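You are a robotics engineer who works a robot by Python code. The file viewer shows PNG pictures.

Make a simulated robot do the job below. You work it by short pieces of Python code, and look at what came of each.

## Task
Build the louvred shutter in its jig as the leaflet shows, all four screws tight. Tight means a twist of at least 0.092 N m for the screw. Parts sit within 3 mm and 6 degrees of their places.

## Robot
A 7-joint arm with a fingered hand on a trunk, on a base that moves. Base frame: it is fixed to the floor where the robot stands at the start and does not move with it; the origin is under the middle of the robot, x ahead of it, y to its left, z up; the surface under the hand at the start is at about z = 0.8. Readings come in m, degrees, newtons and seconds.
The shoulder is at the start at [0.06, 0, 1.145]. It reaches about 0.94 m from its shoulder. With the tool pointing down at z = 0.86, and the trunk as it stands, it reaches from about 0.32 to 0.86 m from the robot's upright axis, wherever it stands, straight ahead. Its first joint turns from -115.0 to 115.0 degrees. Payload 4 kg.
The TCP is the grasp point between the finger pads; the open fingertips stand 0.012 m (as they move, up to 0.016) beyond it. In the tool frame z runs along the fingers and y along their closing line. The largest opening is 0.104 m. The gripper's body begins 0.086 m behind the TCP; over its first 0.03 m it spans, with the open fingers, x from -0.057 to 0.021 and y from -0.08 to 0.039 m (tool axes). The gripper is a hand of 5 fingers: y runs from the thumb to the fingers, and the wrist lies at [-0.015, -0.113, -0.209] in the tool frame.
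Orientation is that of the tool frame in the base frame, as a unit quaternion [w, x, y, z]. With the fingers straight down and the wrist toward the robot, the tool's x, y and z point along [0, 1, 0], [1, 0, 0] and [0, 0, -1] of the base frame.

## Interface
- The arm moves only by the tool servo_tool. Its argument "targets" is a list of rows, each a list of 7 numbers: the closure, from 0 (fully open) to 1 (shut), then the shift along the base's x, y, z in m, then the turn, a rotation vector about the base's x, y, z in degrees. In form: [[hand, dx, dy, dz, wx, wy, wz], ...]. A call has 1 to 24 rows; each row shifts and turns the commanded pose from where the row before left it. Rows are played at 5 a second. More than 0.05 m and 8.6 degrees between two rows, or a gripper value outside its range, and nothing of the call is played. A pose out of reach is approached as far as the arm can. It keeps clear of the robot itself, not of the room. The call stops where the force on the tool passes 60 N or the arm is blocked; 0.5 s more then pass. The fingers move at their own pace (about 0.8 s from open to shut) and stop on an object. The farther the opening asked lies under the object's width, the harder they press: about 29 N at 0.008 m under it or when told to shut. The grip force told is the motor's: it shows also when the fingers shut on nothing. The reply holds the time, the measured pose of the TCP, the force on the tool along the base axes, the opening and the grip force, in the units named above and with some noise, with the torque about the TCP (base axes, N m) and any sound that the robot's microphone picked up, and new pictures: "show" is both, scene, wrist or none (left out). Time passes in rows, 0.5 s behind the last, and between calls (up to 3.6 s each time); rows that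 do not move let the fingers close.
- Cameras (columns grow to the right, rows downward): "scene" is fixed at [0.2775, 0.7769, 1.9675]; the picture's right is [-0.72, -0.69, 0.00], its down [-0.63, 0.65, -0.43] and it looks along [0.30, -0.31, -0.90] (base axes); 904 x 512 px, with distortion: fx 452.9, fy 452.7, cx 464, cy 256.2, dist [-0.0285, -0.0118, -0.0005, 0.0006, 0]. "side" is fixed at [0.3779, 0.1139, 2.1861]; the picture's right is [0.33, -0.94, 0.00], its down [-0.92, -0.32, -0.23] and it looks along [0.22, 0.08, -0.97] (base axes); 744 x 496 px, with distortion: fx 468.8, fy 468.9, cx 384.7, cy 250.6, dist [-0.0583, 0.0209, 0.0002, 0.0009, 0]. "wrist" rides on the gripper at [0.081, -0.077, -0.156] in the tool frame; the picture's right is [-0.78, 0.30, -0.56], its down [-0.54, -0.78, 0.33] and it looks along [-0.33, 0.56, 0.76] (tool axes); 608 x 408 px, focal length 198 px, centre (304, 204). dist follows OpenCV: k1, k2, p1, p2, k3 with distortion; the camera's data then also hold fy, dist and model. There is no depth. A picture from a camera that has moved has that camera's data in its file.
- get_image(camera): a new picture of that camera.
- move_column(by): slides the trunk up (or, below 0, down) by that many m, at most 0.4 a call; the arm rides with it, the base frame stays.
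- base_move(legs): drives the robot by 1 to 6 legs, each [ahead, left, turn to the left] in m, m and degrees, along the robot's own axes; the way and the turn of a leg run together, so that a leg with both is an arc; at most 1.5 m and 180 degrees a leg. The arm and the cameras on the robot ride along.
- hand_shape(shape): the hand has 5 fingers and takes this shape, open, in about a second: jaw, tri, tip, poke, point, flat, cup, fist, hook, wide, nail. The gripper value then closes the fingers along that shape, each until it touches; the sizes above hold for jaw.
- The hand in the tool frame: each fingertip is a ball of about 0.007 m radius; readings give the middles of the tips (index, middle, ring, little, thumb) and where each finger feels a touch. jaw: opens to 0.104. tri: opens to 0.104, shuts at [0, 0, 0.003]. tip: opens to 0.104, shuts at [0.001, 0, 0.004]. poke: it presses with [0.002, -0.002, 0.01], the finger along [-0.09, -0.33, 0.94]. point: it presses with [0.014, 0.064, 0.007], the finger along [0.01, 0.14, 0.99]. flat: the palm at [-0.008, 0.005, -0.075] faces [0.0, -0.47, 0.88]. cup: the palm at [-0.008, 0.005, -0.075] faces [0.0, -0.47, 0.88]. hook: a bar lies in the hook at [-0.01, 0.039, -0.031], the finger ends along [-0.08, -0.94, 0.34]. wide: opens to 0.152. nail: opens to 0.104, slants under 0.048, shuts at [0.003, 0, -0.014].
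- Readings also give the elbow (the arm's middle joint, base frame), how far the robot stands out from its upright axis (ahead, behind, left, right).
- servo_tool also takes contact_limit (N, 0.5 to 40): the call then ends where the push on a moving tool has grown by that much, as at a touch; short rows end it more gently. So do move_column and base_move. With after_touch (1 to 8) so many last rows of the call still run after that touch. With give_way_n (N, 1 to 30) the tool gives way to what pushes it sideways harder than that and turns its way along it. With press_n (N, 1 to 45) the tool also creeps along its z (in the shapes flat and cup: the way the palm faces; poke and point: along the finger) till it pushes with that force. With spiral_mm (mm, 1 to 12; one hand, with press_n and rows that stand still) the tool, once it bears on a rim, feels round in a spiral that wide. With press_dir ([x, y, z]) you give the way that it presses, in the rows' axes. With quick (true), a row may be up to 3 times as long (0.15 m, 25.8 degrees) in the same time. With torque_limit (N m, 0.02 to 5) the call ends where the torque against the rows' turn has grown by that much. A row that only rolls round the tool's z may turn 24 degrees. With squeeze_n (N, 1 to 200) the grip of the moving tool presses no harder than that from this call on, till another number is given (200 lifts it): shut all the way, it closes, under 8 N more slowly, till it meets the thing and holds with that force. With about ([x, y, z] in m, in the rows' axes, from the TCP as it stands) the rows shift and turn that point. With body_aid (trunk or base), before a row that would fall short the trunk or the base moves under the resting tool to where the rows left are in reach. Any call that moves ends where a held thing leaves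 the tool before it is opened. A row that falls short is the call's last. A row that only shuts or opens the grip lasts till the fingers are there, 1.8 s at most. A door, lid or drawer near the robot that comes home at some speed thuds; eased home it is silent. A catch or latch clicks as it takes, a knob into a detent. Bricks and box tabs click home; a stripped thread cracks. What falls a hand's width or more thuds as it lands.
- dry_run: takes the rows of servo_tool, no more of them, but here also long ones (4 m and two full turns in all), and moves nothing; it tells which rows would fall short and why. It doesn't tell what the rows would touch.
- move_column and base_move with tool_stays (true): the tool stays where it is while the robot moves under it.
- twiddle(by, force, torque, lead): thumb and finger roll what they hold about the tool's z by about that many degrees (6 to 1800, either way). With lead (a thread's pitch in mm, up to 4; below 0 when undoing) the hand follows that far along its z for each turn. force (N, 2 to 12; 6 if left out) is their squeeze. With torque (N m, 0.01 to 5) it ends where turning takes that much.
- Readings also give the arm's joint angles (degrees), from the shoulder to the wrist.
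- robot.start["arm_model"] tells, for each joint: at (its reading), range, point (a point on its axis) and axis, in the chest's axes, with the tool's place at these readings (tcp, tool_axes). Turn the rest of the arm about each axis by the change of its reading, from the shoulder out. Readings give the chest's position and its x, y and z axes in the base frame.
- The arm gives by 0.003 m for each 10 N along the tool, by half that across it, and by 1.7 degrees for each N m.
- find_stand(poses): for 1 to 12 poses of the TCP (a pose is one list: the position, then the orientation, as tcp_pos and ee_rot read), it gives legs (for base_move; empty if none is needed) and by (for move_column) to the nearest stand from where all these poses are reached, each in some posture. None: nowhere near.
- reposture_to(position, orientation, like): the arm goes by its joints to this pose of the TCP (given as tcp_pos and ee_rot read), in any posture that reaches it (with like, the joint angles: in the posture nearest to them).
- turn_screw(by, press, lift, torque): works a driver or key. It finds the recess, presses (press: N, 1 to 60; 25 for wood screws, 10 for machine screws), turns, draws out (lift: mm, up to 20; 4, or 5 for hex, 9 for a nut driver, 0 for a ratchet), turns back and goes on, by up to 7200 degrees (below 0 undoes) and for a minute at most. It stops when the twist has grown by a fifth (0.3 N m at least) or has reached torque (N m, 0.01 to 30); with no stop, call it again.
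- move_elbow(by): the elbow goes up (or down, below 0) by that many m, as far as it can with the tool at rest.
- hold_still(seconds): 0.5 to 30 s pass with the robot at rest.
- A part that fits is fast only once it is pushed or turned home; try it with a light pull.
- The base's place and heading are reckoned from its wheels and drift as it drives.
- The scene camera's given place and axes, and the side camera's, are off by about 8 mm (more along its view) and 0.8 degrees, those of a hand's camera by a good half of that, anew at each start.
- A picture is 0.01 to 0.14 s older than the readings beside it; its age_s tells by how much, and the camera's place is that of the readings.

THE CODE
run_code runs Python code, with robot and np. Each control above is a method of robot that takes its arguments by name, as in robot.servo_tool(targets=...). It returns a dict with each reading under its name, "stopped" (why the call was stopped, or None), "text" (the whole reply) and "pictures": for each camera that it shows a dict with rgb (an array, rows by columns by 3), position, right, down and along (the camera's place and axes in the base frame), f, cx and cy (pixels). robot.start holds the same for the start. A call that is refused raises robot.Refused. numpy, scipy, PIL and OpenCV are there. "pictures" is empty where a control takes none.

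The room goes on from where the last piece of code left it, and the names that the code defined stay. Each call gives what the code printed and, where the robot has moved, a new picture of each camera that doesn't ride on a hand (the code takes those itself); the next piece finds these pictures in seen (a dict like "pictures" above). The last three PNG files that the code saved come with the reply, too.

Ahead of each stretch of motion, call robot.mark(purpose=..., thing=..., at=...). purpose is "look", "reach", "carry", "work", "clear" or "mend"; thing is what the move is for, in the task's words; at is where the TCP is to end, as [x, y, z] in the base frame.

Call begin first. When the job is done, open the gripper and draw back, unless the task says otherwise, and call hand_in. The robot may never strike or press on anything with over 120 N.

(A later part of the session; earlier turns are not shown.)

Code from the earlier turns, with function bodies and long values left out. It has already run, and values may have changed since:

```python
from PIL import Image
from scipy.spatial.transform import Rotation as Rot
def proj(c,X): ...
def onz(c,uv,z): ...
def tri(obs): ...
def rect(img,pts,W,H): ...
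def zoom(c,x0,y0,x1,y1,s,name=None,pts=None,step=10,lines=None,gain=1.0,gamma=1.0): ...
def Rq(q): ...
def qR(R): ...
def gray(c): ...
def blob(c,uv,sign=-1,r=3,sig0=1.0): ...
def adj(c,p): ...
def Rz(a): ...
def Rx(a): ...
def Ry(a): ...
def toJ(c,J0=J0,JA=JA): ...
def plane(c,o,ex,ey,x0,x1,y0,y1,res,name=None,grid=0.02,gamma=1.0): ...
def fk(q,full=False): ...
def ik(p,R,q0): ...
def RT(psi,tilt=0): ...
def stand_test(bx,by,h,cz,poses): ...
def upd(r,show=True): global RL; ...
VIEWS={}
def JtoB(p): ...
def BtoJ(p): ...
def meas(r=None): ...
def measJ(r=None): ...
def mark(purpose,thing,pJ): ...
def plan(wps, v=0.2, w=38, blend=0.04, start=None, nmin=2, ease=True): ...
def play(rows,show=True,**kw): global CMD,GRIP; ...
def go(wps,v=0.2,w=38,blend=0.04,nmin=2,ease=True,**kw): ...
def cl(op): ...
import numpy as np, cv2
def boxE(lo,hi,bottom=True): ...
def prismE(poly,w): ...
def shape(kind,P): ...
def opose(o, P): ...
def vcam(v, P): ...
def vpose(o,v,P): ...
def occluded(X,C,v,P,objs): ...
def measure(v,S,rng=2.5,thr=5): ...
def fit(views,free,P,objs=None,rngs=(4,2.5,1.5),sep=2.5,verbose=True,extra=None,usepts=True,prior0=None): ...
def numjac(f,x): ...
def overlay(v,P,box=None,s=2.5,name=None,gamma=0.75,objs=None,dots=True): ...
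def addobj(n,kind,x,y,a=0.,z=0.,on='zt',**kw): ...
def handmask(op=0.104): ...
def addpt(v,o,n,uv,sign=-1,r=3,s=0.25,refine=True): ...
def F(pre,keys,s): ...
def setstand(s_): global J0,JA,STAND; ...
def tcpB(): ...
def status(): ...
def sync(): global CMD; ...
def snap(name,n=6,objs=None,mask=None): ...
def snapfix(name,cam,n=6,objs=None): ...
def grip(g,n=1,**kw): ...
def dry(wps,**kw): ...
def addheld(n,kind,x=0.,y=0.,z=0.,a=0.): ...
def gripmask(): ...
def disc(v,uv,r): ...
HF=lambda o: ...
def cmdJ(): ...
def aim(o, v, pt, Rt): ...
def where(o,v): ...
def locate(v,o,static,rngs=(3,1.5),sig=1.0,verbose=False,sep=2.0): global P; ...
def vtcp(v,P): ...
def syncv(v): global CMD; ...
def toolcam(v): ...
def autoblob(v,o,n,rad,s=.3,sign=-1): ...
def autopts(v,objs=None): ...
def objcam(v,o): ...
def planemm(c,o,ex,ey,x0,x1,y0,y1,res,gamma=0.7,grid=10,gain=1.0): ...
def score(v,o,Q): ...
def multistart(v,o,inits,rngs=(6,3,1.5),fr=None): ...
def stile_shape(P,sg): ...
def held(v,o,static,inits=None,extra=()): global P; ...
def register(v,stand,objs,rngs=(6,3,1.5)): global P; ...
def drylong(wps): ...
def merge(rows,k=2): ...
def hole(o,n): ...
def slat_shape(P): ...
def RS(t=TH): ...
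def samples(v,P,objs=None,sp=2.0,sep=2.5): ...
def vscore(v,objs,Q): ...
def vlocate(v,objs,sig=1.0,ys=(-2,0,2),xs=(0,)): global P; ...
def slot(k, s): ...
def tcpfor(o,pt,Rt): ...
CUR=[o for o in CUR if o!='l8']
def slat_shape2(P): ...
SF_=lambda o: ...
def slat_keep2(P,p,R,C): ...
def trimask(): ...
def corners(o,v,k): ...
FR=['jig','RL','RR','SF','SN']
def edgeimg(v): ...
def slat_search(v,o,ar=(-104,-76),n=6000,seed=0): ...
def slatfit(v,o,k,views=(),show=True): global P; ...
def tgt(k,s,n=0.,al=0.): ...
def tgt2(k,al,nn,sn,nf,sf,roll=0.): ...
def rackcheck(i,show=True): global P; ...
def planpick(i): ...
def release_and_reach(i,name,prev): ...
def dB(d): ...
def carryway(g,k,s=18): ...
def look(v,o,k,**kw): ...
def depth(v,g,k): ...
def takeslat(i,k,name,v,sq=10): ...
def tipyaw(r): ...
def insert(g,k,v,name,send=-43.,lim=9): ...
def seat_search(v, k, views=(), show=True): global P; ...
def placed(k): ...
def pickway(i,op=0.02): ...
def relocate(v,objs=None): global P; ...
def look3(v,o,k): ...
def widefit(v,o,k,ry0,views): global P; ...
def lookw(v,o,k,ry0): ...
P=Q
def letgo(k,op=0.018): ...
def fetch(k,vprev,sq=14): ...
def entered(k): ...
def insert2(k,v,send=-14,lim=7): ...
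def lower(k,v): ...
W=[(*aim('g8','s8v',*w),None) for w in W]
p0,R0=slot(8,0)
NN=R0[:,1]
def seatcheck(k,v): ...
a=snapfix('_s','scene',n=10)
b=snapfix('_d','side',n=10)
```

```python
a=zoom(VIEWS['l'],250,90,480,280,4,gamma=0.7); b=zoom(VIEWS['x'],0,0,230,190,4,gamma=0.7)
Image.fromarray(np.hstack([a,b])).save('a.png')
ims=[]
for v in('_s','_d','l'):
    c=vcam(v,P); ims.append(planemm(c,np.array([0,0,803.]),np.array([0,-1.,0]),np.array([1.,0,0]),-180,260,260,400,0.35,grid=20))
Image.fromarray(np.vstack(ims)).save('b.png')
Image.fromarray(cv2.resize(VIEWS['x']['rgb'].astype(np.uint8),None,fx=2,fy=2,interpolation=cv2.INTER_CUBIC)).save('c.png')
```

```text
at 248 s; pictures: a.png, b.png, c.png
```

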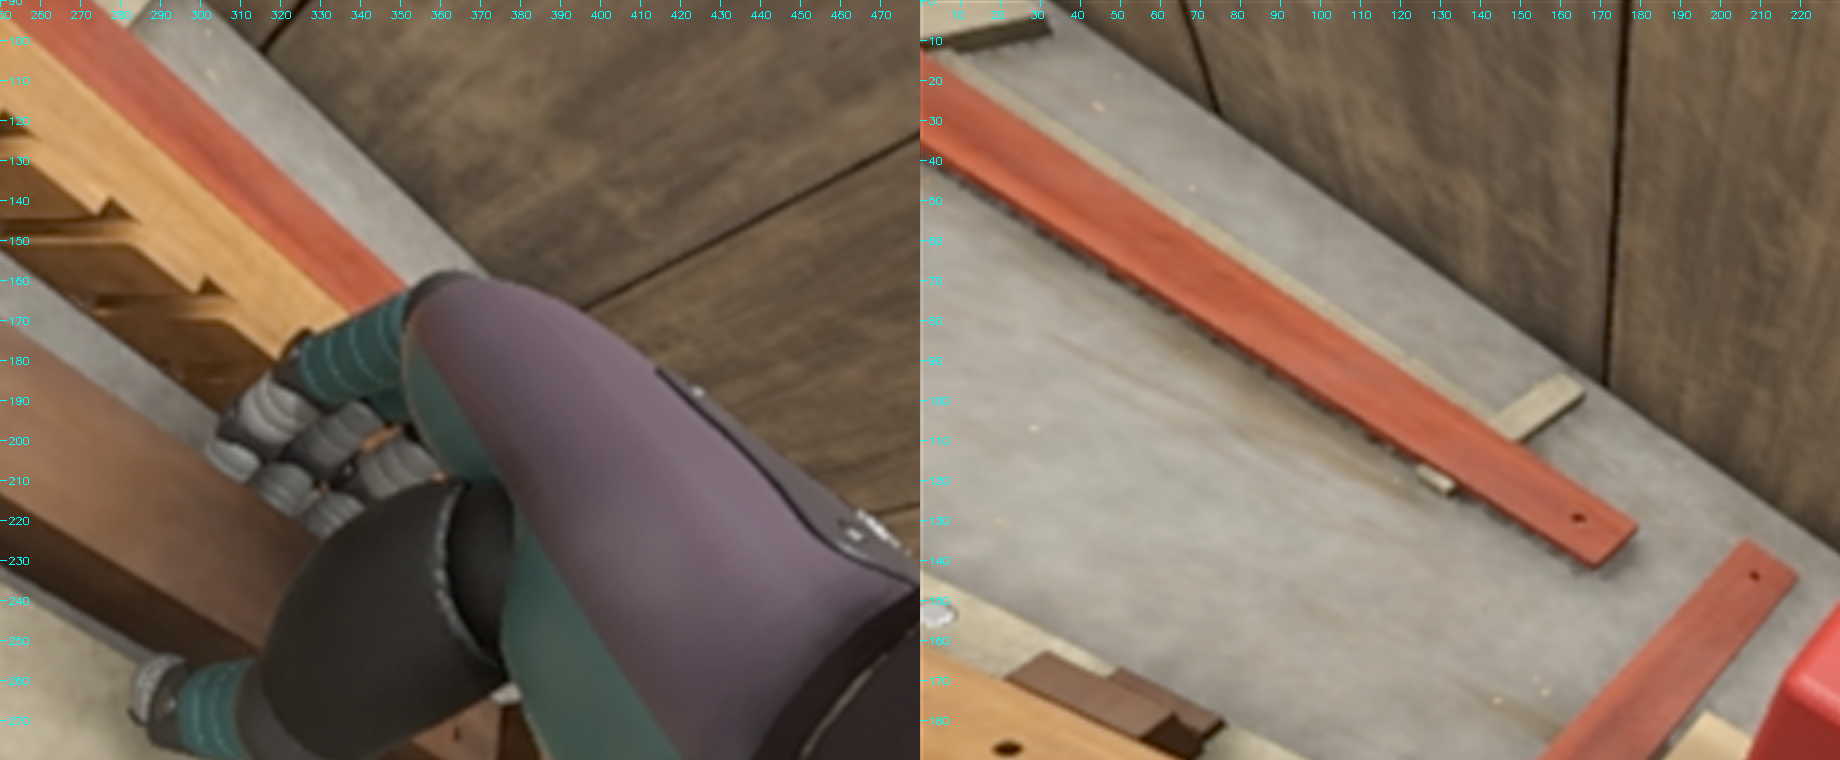

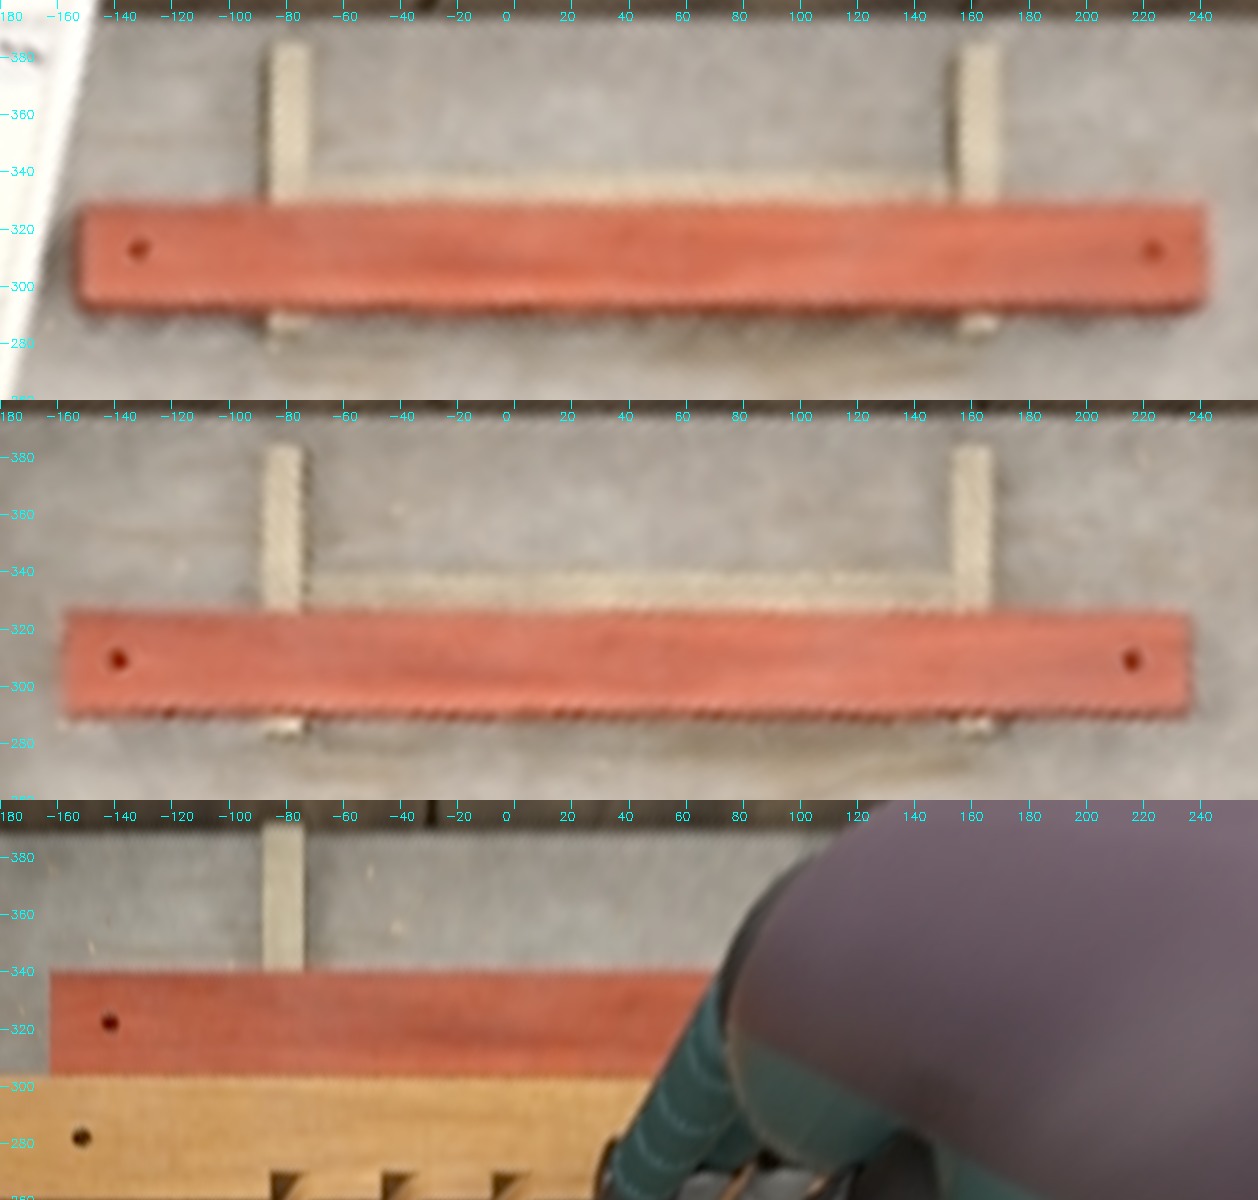

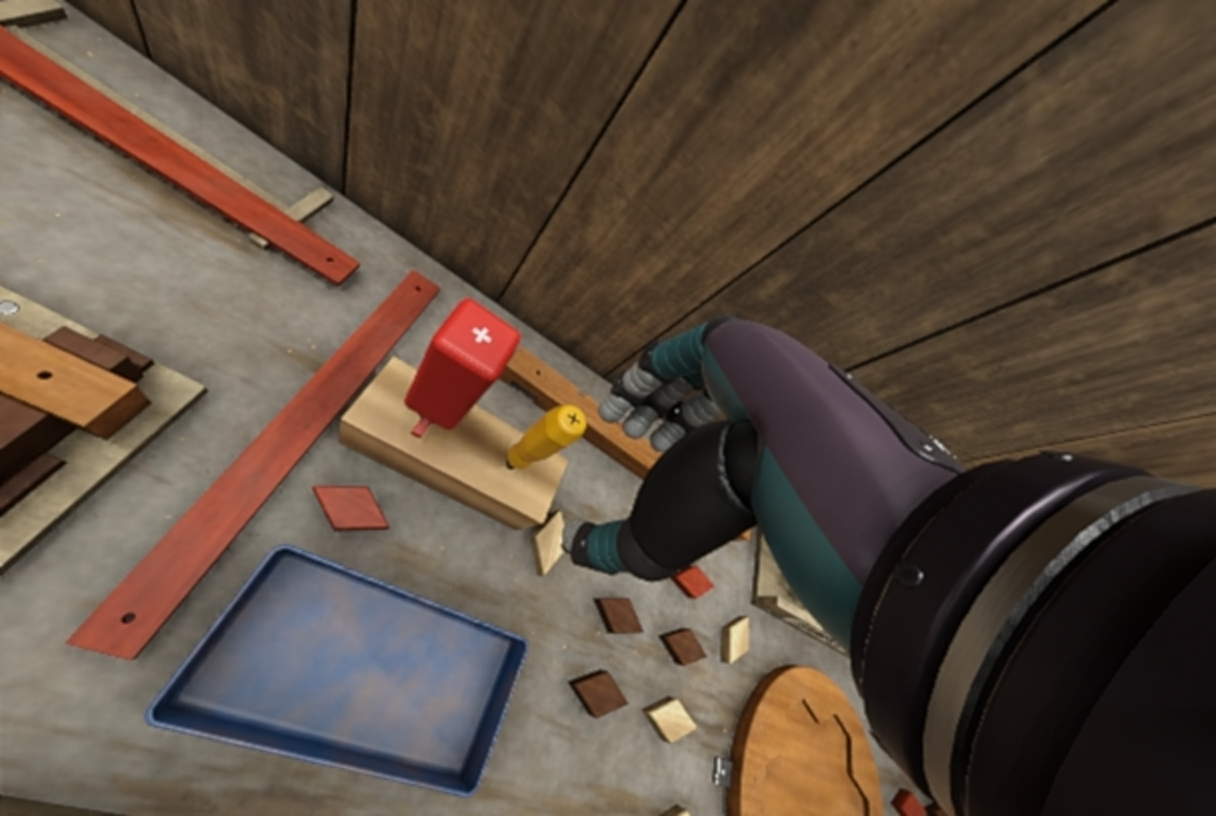

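```python
Q=fit(['_s','_d'],{'c1.x':3,'c1.y':3,'c1.a':1,'c2.x':3,'c2.y':3,'c2.a':1},P,objs=['c1','c2'],rngs=(2,1.2),sep=1.5,verbose=False)
print({k:(round(P[k],2),round(Q[k],2)) for k in('c1.x','c1.y','c1.a','c2.x','c2.y','c2.a')})
pc,Rc=cmdJ()
W=[(pc+[0,-0.005,0.035],Rc,None),(np.array([0.3045,-0.039,0.895]),RT(0),cl(0.056)),(np.array([0.3045,-0.039,0.84]),RT(0),None)]
dry(W,v=0.2,blend=0.03)
drylong([(W[0][0],Rc),(W[1][0],RT(0)),(np.array([0.3045,-0.039,0.815]),RT(0)),(np.array([0.3045,-0.039,0.88]),RT(0)),(np.array([0.098,0,0.88]),RT(0)),(np.array([0.098,0,0.85]),RT(0)),(np.array([0.098,0,0.9]),RT(0)),(np.array([0.125,-0.29,0.87]),RT(-90)),(np.array([0.125,-0.29,0.808]),RT(-90)),(np.array([0.1,-0.25,0.9]),RT(-90)),(np.array([-0.098,-0.04,0.88]),RT(0)),(np.array([-0.098,-0.04,0.85]),RT(0))])
```

```text
{'c1.x': (304.51, 304.54), 'c1.y': (-39.9, -40.38), 'c1.a': (-0.05, -0.05), 'c2.x': (166.78, 166.23), 'c2.y': (-292.19, -292.16), 'c2.a': (-89.2, -89.23)}
17 every row is in reach
fingertips at the last pose, as now bent (base frame): [[0.871, 0.199, 0.834], [0.868, 0.181, 0.834], [0.851, 0.17, 0.903], [0.848, 0.158, 0.908], [0.847, 0.193, 0.836]]
at 248 s; pictures: scene, side
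```

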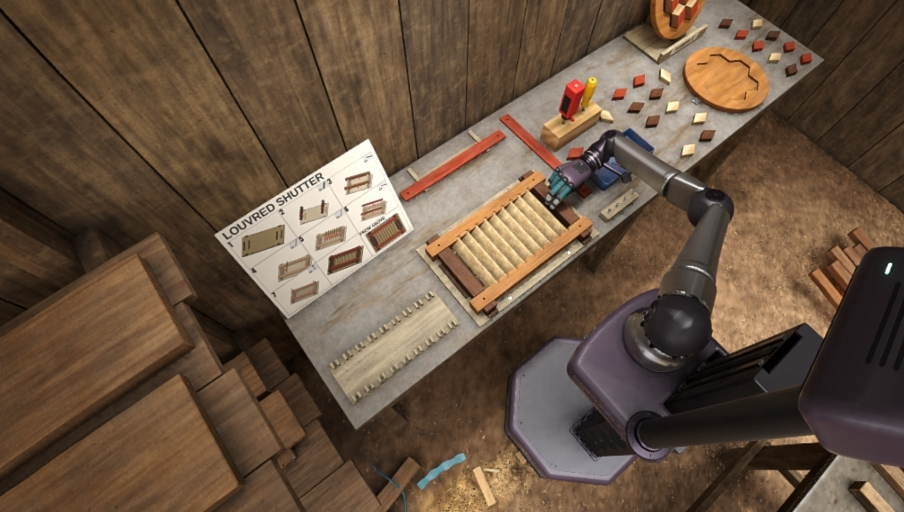

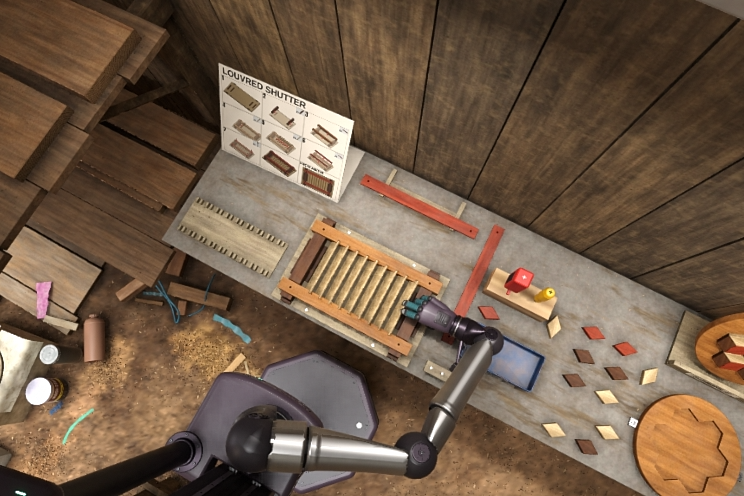

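```python
r=drylong([(W[0][0],Rc),(W[1][0],RT(0)),(np.array([0.3045,-0.039,0.815]),RT(0)),(np.array([0.3045,-0.039,0.88]),RT(0)),(np.array([0.098,0,0.88]),RT(0)),(np.array([0.098,0,0.85]),RT(0)),(np.array([0.098,0,0.9]),RT(0)),(np.array([0.125,-0.29,0.87]),RT(-90)),(np.array([0.125,-0.29,0.808]),RT(-90)),(np.array([0.1,-0.25,0.9]),RT(-90)),(np.array([-0.098,-0.04,0.88]),RT(0)),(np.array([-0.098,-0.04,0.85]),RT(0))])
print(r['text'])
W=[(pc+[0,-0.005,0.035],Rc,None),(np.array([0.3045,-0.0395,0.895]),RT(0),cl(0.056)),(np.array([0.3045,-0.0395,0.838]),RT(0),None)]
mark('reach','far cover strip',W[-1][0])
r=go(W,v=0.2,blend=0.03); print(r['fingertips'])
snap('ca',objs=CUR,mask=handmask()); vlocate('ca',['c1','SF','jig'],xs=(-1.5,1.5))
print(vtcp('ca',P)[0])
overlay('ca',P,(0,0,608,408),2,'a.png',objs=['c1','SF','jig','RL'])
```

```text
every row is in reach
fingertips at the last pose, as now bent (base frame): [[0.471, 0.249, 0.844], [0.468, 0.231, 0.844], [0.452, 0.219, 0.914], [0.448, 0.208, 0.919], [0.447, 0.243, 0.846]]
t 253.0 stop None p [0.8584, 0.1923, 0.8363] F [0.1, 0.5, -0.4] T [0.03, 0.0, 0.0] op 0.0556 gf 0.1 q [7.6, 73.9, 5.5, 50.7, -1.5, 18.5, -7.0]
   {"joints allow a turn about the tool's z of": [70.0, -50.0]}
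   J [303.8 -39.9 836.2] rot(z,y,x) [ 0.32  0.03 -0.15] true-cmd [-0.7 -0.4 -1.8] [-0.15  0.03  0.32]
[[0.0092, 0.0351, 0.004], [-0.0092, 0.0344, 0.0036], [-0.0251, -0.0062, -0.0549], [-0.036, -0.0079, -0.0621], [0.0011, -0.0365, 0.003]]
   view off [-0.83  0.49 -1.04 -0.01  0.04  0.05] 316
[302.96004615 -39.35652654 835.08987824]
at 253 s; pictures: scene, side, a.png
```

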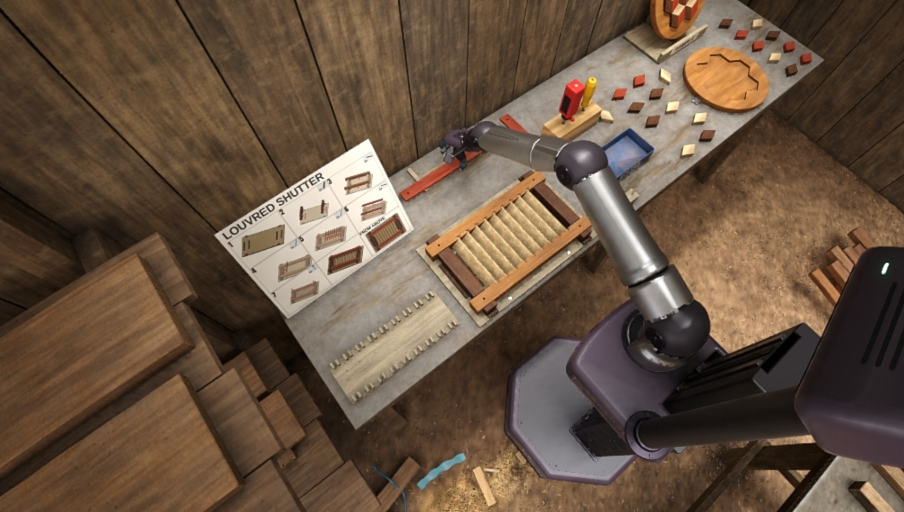

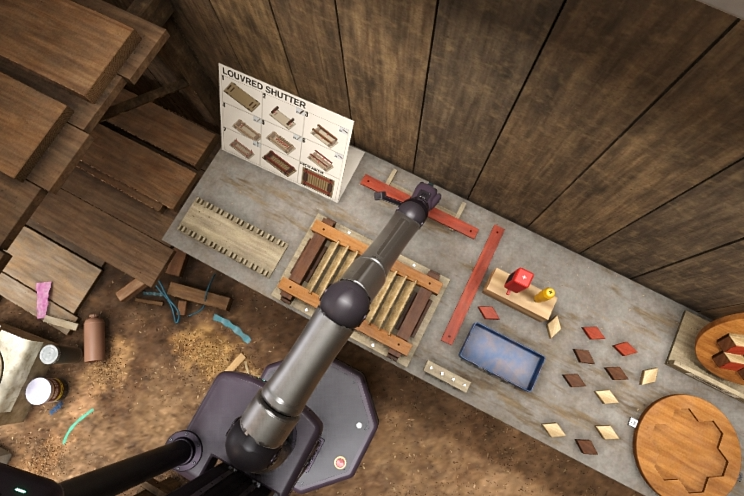

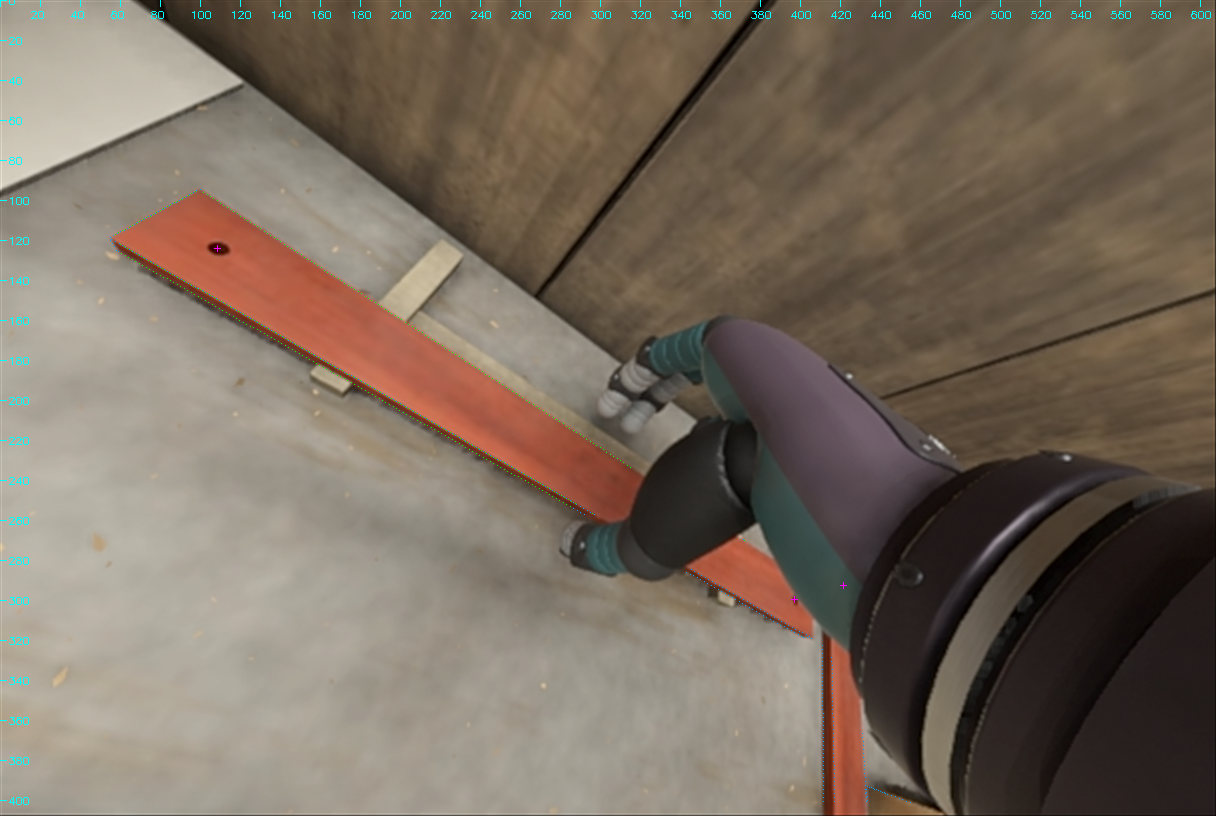

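```python
syncv('ca')
t=np.array([0.3048,-0.0398,0.8158])
mark('reach','far cover strip',t)
r=go([(t,RT(0),None)],v=0.05)
snap('cb',objs=CUR,mask=handmask()); vlocate('cb',['c1'],xs=(-1.5,1.5)); pt=vtcp('cb',P)[0]; print(pt)
assert abs(pt[2]-816)<1.6 and abs(pt[0]-304.8)<2.5
r=grip(1.0,2,squeeze_n=12); print(r['fingertips'])
snap('cc',objs=CUR,mask=gripmask()); vlocate('cc',['c1'],xs=(-1.5,1.5)); pt=vtcp('cc',P)[0]; print(pt)
overlay('cc',P,(20,60,460,360),2.8,'a.png',objs=['c1'])
```

```text
seen-cmd [-1.54  0.14 -2.91] [-0.16  0.07  0.36]
t 254.3 stop None p [0.8608, 0.1929, 0.8161] F [-0.6, 0.3, 0.3] T [-0.01, -0.03, -0.01] op 0.0556 gf 0.1 q [7.2, 76.5, 4.9, 48.8, -1.4, 17.9, -6.4]
   {"joints allow a turn about the tool's z of": [70.0, -50.0]}
   J [306.  -39.7 816.3] rot(z,y,x) [-0.18  0.11 -0.27] true-cmd [1.2 0.1 0.5] [-0.27  0.11 -0.18]
   view off [-0.71  0.39 -0.51 -0.    0.02  0.03] 359
[305.24203494 -39.2598626  815.79051377]
t 256.3 stop None p [0.8607, 0.1929, 0.8158] F [0.7, -0.1, -0.2] T [0.0, 0.01, -0.01] op 0.0297 gf 11.8 q [7.3, 76.5, 4.9, 48.8, -1.4, 17.8, -6.4]
   {'mean force': [-0.03, -0.22, 0.19], 'touch': [[0.0091, 0.016, 0.0038], [-0.0093, 0.016, 0.0031], None, None, [-0.0003, -0.0193, 0.0029]], "joints allow a turn about the tool's z of": [70.0, -50.0]}
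   J [305.9 -39.6 816. ] rot(z,y,x) [-0.19  0.11 -0.25] true-cmd [1.1 0.2 0.2] [-0.25  0.11 -0.19]
[[0.0084, 0.0215, 0.0041], [-0.0095, 0.0212, 0.0042], [-0.0231, -0.0073, -0.0629], [-0.0355, -0.007, -0.0678], [0.0001, -0.0239, 0.0028]]
   view off [-0.72  0.17 -0.46 -0.04  0.01  0.1 ] 355
[305.25059038 -39.44178638 815.57682959]
at 256 s; pictures: scene, side, a.png
```

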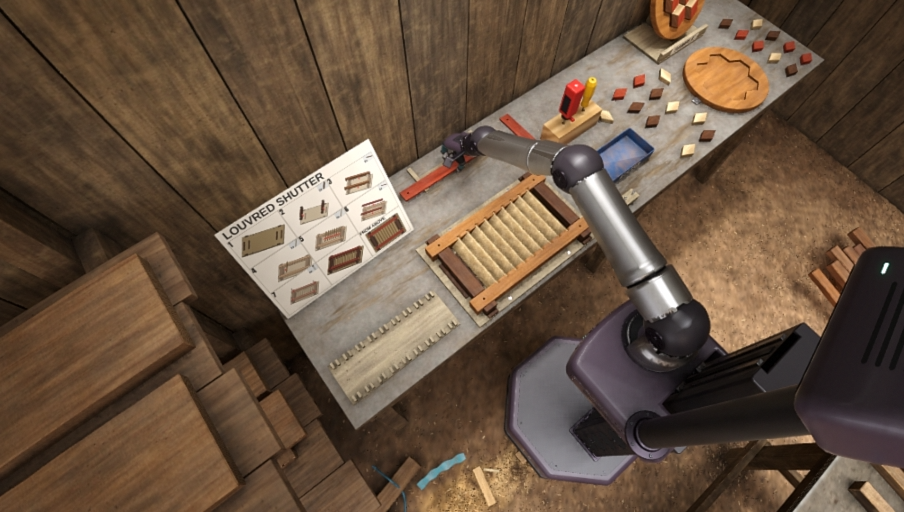

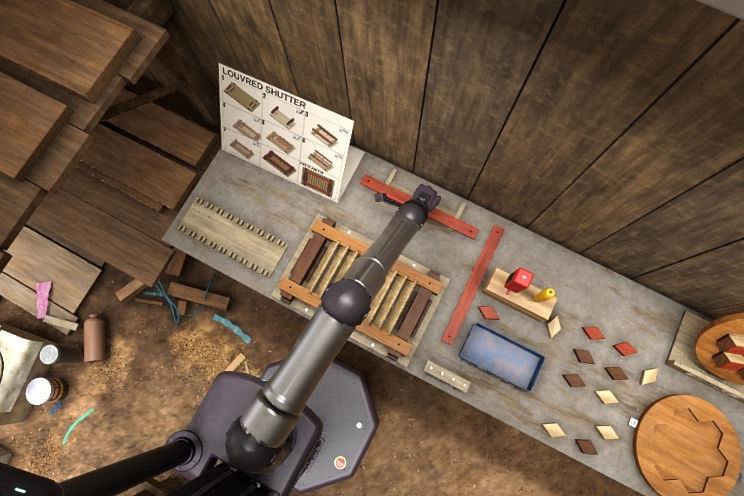

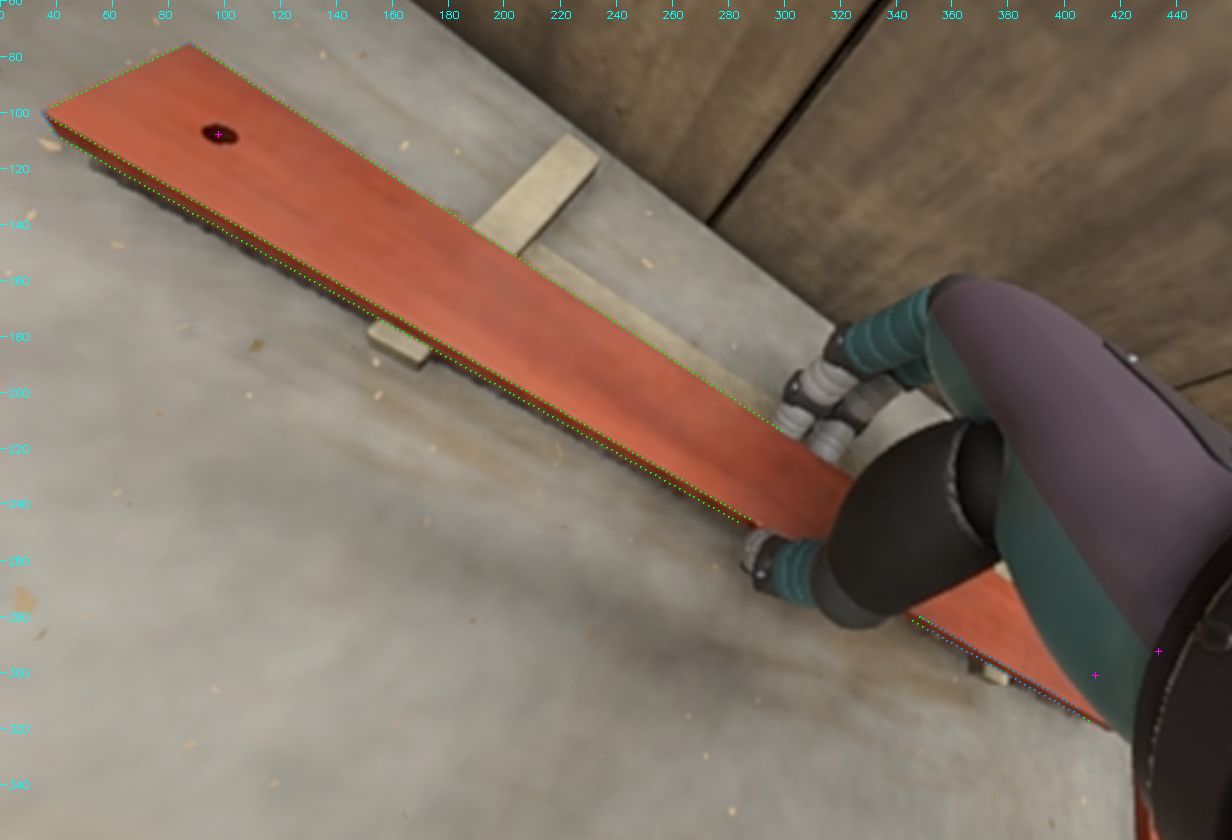

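```python
print({k:round(v,2) for k,v in P.items() if k in('cL','cW','cH','cY','hY','sY','cHy','sHy') or (len(k)<=3 and k[0] in 'hc')})
addheld('h1','strip',x=P['c1.x']-pt[0],y=P['c1.y']-pt[1],z=P['zt']+P['c1.z']-pt[2],a=0.1)
CUR.remove('c1')
def stripgoal(st,dz=0):
    p,R=opose(st,P); return p+[0,0,P['sH']+dz],Rz(P[st+'.a'])
print(stripgoal('SF'),hole('SF','L'),hole('SF','R'),hole('c1','L'),hole('c1','R'))
p,R=tcpfor('h1',*stripgoal('SF',13)); pc,Rc=cmdJ()
W=[(np.array([pc[0],pc[1],0.885]),Rc,None),(np.array([0.15,-0.03,0.885]),R,None),(np.array([p[0],p[1],0.88]),R,None),(p,R,None)]
mark('carry','far cover strip',p)
r=go(W,v=0.13,blend=0.025); print(r['fingertips'])
def lookstrip(v,o,st,inits=None):
    global P
    snap(v,objs=CUR+[o],mask=gripmask()); relocate(v)
    best=None
    for da in (inits or (0,)):
      for drx in((0,) if not inits else(-2,0,2)):
        Q=dict(P); Q[o+'.a']+=da; Q[o+'.rx']+=drx
        Q=fit([v],HF(o),Q,objs=[o],rngs=(5,3,1.5),sep=2.0,verbose=False); sc=vscore(v,[o],Q)
        if best is None or sc>best[0]: best=(sc,Q)
    P=best[1]
    for n,cam in((v+'S','scene'),(v+'D','side')):
        snapfix(n,cam,n=6,objs=CUR+[o]); VIEWS[n]['tcpview']=v
    autopts(v)
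    P=fit([v,v+'S',v+'D'],HF(o),P,objs=[o],rngs=(2,1.2),sep=2.0,verbose=True)
    return stripoff(o,v,st)
def stripoff(o,v,st):
    p,R=vpose(o,v,P); p0,R0=stripgoal(st); out=[R0.T@(p+R@[0,s*175.3,0]-p0) for s in(1,-1)]
    print('   strip underside at holes vs stile: left',np.round(out[0],2),'right',np.round(out[1],2),'rot zyx',np.round(Rot.from_matrix(R0.T@R).as_euler('zyx',degrees=True),2))
    overlay(v,P,(0,30,500,408),2.5,'a.png',objs=[o,st]); return out
lookstrip('cd','h1','SF',inits=(-4,-2,0,2,4))
```

```text
{'hy': 175.3, 'hx': 97.75, 'cL': 389.91, 'cW': 34.71, 'cH': 6.83}
(array([ 98.28335054,  -0.66646504, 845.7526449 ]), array([[ 0.99999923, -0.00124309,  0.        ],
       [ 0.00124309,  0.99999923,  0.        ],
       [ 0.        ,  0.        ,  1.        ]])) [ 98.06543191 174.6366999  845.7526449 ] [  98.50126916 -175.96962997  845.7526449 ] [304.64883128 135.4046245  815.75745007] [ 304.36738618 -215.2018633   815.75745007]
t 259.6 stop None p [0.6607, 0.2573, 0.8656] F [0.1, 0.4, 0.2] T [0.0, 0.03, 0.01] op 0.0297 gf 12.2 q [4.5, 46.9, 2.6, 105.3, 1.2, -9.3, -4.5]
   {'touch': [[0.0089, 0.0154, 0.0043], [-0.0084, 0.0165, 0.0042], None, None, [-0.0009, -0.0191, 0.0034]], "joints allow a turn about the tool's z of": [190.0, -200.0]}
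   J [ 99.4  -2.2 866. ] rot(z,y,x) [-0.27  0.01 -0.29] true-cmd [ 0.4 -2.   0.6] [-0.29  0.01 -0.24]
[[0.0084, 0.0215, 0.0041], [-0.0095, 0.0212, 0.0042], [-0.0261, -0.0038, -0.066], [-0.037, -0.0051, -0.0709], [0.0001, -0.0239, 0.0028]]
    [(223, [-1.3, 1.4, -0.2]), (374, [-1.5, 1.8, 0.3]), (216, [-1.3, 1.2, -0.2]), (374, [-1.5, 1.9, 0.3]), (372, [-1.4, 1.9, 0.2])]
   view off [-1.47  1.87  0.25 -0.02  0.02  0.15]
{'cd': (461, 0.13), 'cdS': (8, 0.42), 'cdD': (48, 0.32)}
h1.x=-1.08(0.67)  h1.y=3.34(1.48)  h1.z=-6.95(1.40)  h1.a=0.27(0.29)  h1.rx=-0.89(0.66)  h1.ry=0.53(0.91)
   strip underside at holes vs stile: left [ -1.52 179.07   9.86] right [  -0.95 -171.45   17.21] rot zyx [ 0.09  0.56 -1.2 ]
at 260 s; pictures: scene, side, a.png
```

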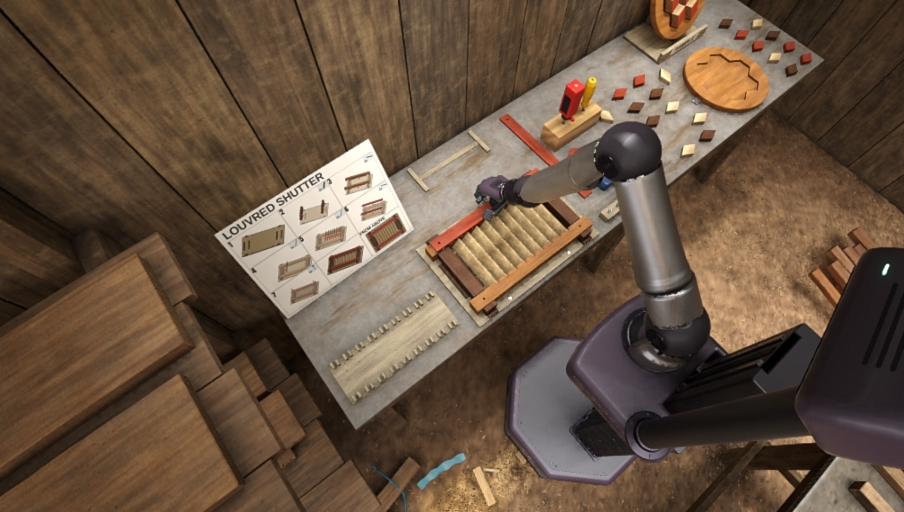

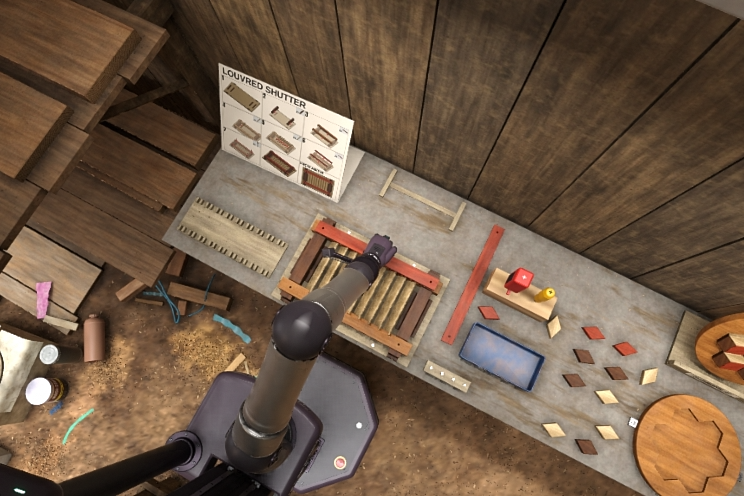

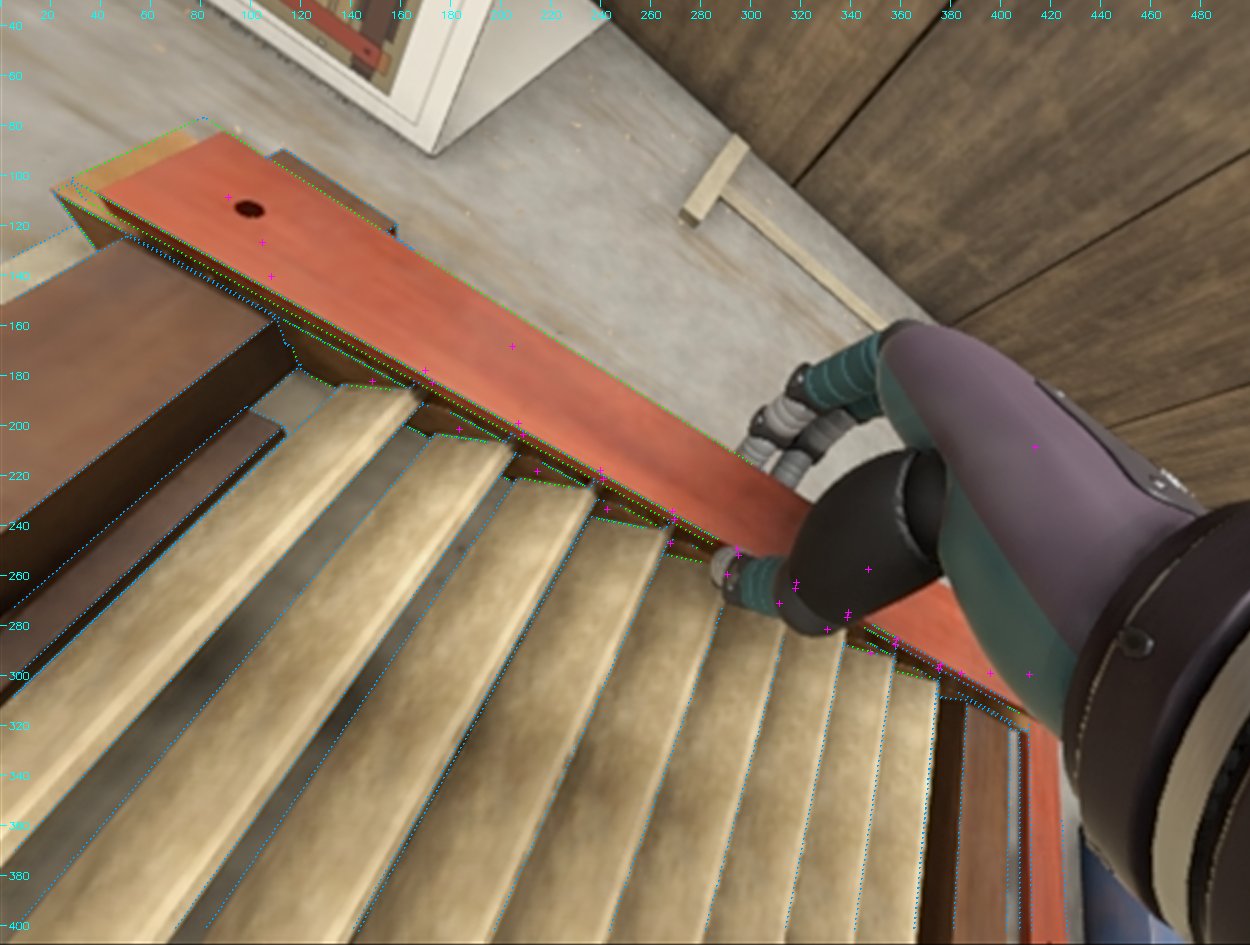

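```python
def stripoff(o,v,st):
    p,R=vpose(o,v,P); p0,R0=stripgoal(st); out=[R0.T@(p+R@[0,s*175.3,0]-p0)-[0,s*175.3,0] for s in(1,-1)]
    print('   strip underside at holes vs stile: left',np.round(out[0],2),'right',np.round(out[1],2),'rot zyx',np.round(Rot.from_matrix(R0.T@R).as_euler('zyx',degrees=True),2))
    overlay(v,P,(0,30,500,408),2.5,'a.png',objs=[o,st]); return out
def refitstrip(v,o,st,y0,z0):
    global P
    P[o+'.y']=y0; P[o+'.z']=z0
    fr={o+'.x':1.5,o+'.y':1.5,o+'.z':1.0,o+'.a':4,o+'.rx':4,o+'.ry':3}; pri={o+'.y':y0,o+'.z':z0,o+'.x':-1.}
    P=fit([v],fr,P,objs=[o],rngs=(3,1.5),sep=2.0,prior0=pri,verbose=False)
    for w in(v,v+'S',v+'D'):
        VIEWS[w]['pts']={}; print('   pts',w,list(autopts(w)))
    fv={**F('v'+v,'x y z',1.0),**F('v'+v,'rx ry rz',.08)}
    P=fit([v,v+'S',v+'D'],{**fr,**fv},P,objs=[o]+FR+['s%d'%k for k in range(9)],rngs=(1.5,1.2),sep=2.0,prior0={**pri,**{k:0 for k in fv}},verbose=True)
    return stripoff(o,v,st)
P['h1.rx']=-1.2
refitstrip('cd','h1','SF',-0.5,-6.8)
```

```text
pts cd [('h1', 'L')]
   pts cdS [('jig', 'NL'), ('jig', 'NR'), ('c2', 'L'), ('SN', 'L'), ('SN', 'R'), ('h1', 'L')]
   pts cdD [('jig', 'FL'), ('jig', 'FR'), ('jig', 'NR'), ('c2', 'L'), ('c2', 'R'), ('SN', 'L'), ('SN', 'R'), ('h1', 'L'), ('h1', 'R')]
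{'cd': (1661, 0.29), 'cdS': (470, 0.2), 'cdD': (538, 0.26)}
h1.x=-0.87(0.34)  h1.y=-0.83(0.35)  h1.z=-7.01(0.69)  h1.a=0.12(0.11)  h1.rx=-1.22(0.25)  h1.ry=0.04(0.64)  vcd.x=-1.49(0.25)  vcd.y=2.07(0.16)  vcd.z=0.03(0.10)  vcd.rx=-0.04(0.04)  vcd.ry=-0.00(0.07)  vcd.rz=0.13(0.03)
   strip underside at holes vs stile: left [-0.76 -0.31  8.59] right [-1.3  -0.18 18.09] rot zyx [-0.09  0.06 -1.55]
at 260 s; pictures: a.png
```

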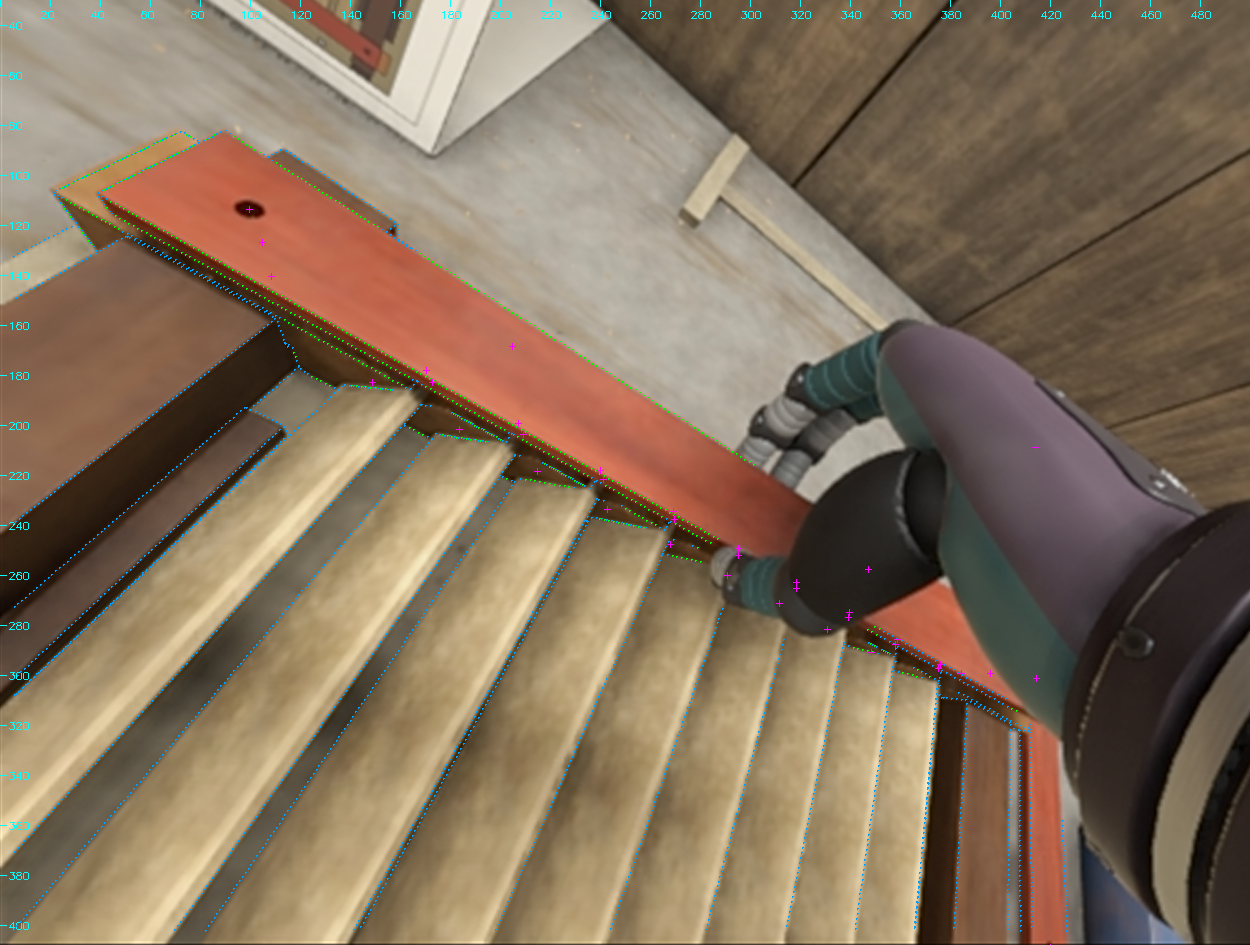

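```python
def lookstrip(v,o,st):
    snap(v,objs=CUR+[o],mask=gripmask()); relocate(v,FR+['s%d'%k for k in range(9)])
    for n,cam in((v+'S','scene'),(v+'D','side')):
        snapfix(n,cam,n=6,objs=CUR+[o]); VIEWS[n]['tcpview']=v
    return refitstrip(v,o,st,P[o+'.y'],P[o+'.z'])
syncv('cd')
w=aim('h1','cd',*stripgoal('SF',2.0))
mark('carry','far cover strip',w[0])
r=go([(*w,None)],v=0.025,w=5,contact_limit=4)
lookstrip('ce','h1','SF')
```

```text
seen-cmd [-0.89  0.17  0.69] [-0.33  0.01 -0.11]
t 260.8 stop None p [0.6629, 0.2576, 0.855] F [0.0, 0.2, -1.4] T [-0.01, 0.01, 0.0] op 0.0297 gf 12.2 q [7.5, 48.9, 5.4, 104.8, -0.4, -10.7, -4.4]
   {'touch': [[0.0095, 0.0162, 0.0033], [-0.0092, 0.0161, 0.0047], None, None, [-0.0004, -0.0184, 0.0025]], "joints allow a turn about the tool's z of": [190.0, -200.0]}
   J [100.5  -1.5 855.7] rot(z,y,x) [-0.16 -0.22  1.21] true-cmd [ 1.3 -1.5  0.9] [-0.01 -0.17 -0.11]
    [(926, [-1.7, 1.6, -0.9]), (927, [-1.7, 1.6, -0.9]), (601, [-0.5, -1.1, -2.8]), (926, [-1.8, 1.6, -0.9]), (912, [-1.4, 1.6, -0.9])]
   view off [-1.75  1.62 -0.88 -0.1   0.    0.09]
   pts ce [('h1', 'L')]
   pts ceS [('jig', 'NL'), ('jig', 'NR'), ('c2', 'L'), ('SN', 'L'), ('SN', 'R'), ('h1', 'L')]
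   pts ceD [('jig', 'FL'), ('jig', 'FR'), ('jig', 'NR'), ('c2', 'L'), ('c2', 'R'), ('SN', 'L'), ('SN', 'R'), ('h1', 'L'), ('h1', 'R')]
{'ce': (1618, 0.28), 'ceS': (536, 0.23), 'ceD': (519, 0.27)}
h1.x=-0.71(0.37)  h1.y=-0.77(0.35)  h1.z=-7.22(0.75)  h1.a=0.16(0.12)  h1.rx=-1.18(0.27)  h1.ry=-0.16(0.65)  vce.x=-1.72(0.23)  vce.y=1.61(0.14)  vce.z=-0.88(0.09)  vce.rx=-0.10(0.04)  vce.ry=0.00(0.06)  vce.rz=0.09(0.03)
   strip underside at holes vs stile: left [-0.13  0.    1.79] right [-0.04  0.    2.16] rot zyx [ 0.02 -0.38 -0.06]
at 261 s; pictures: scene, side, a.png
```

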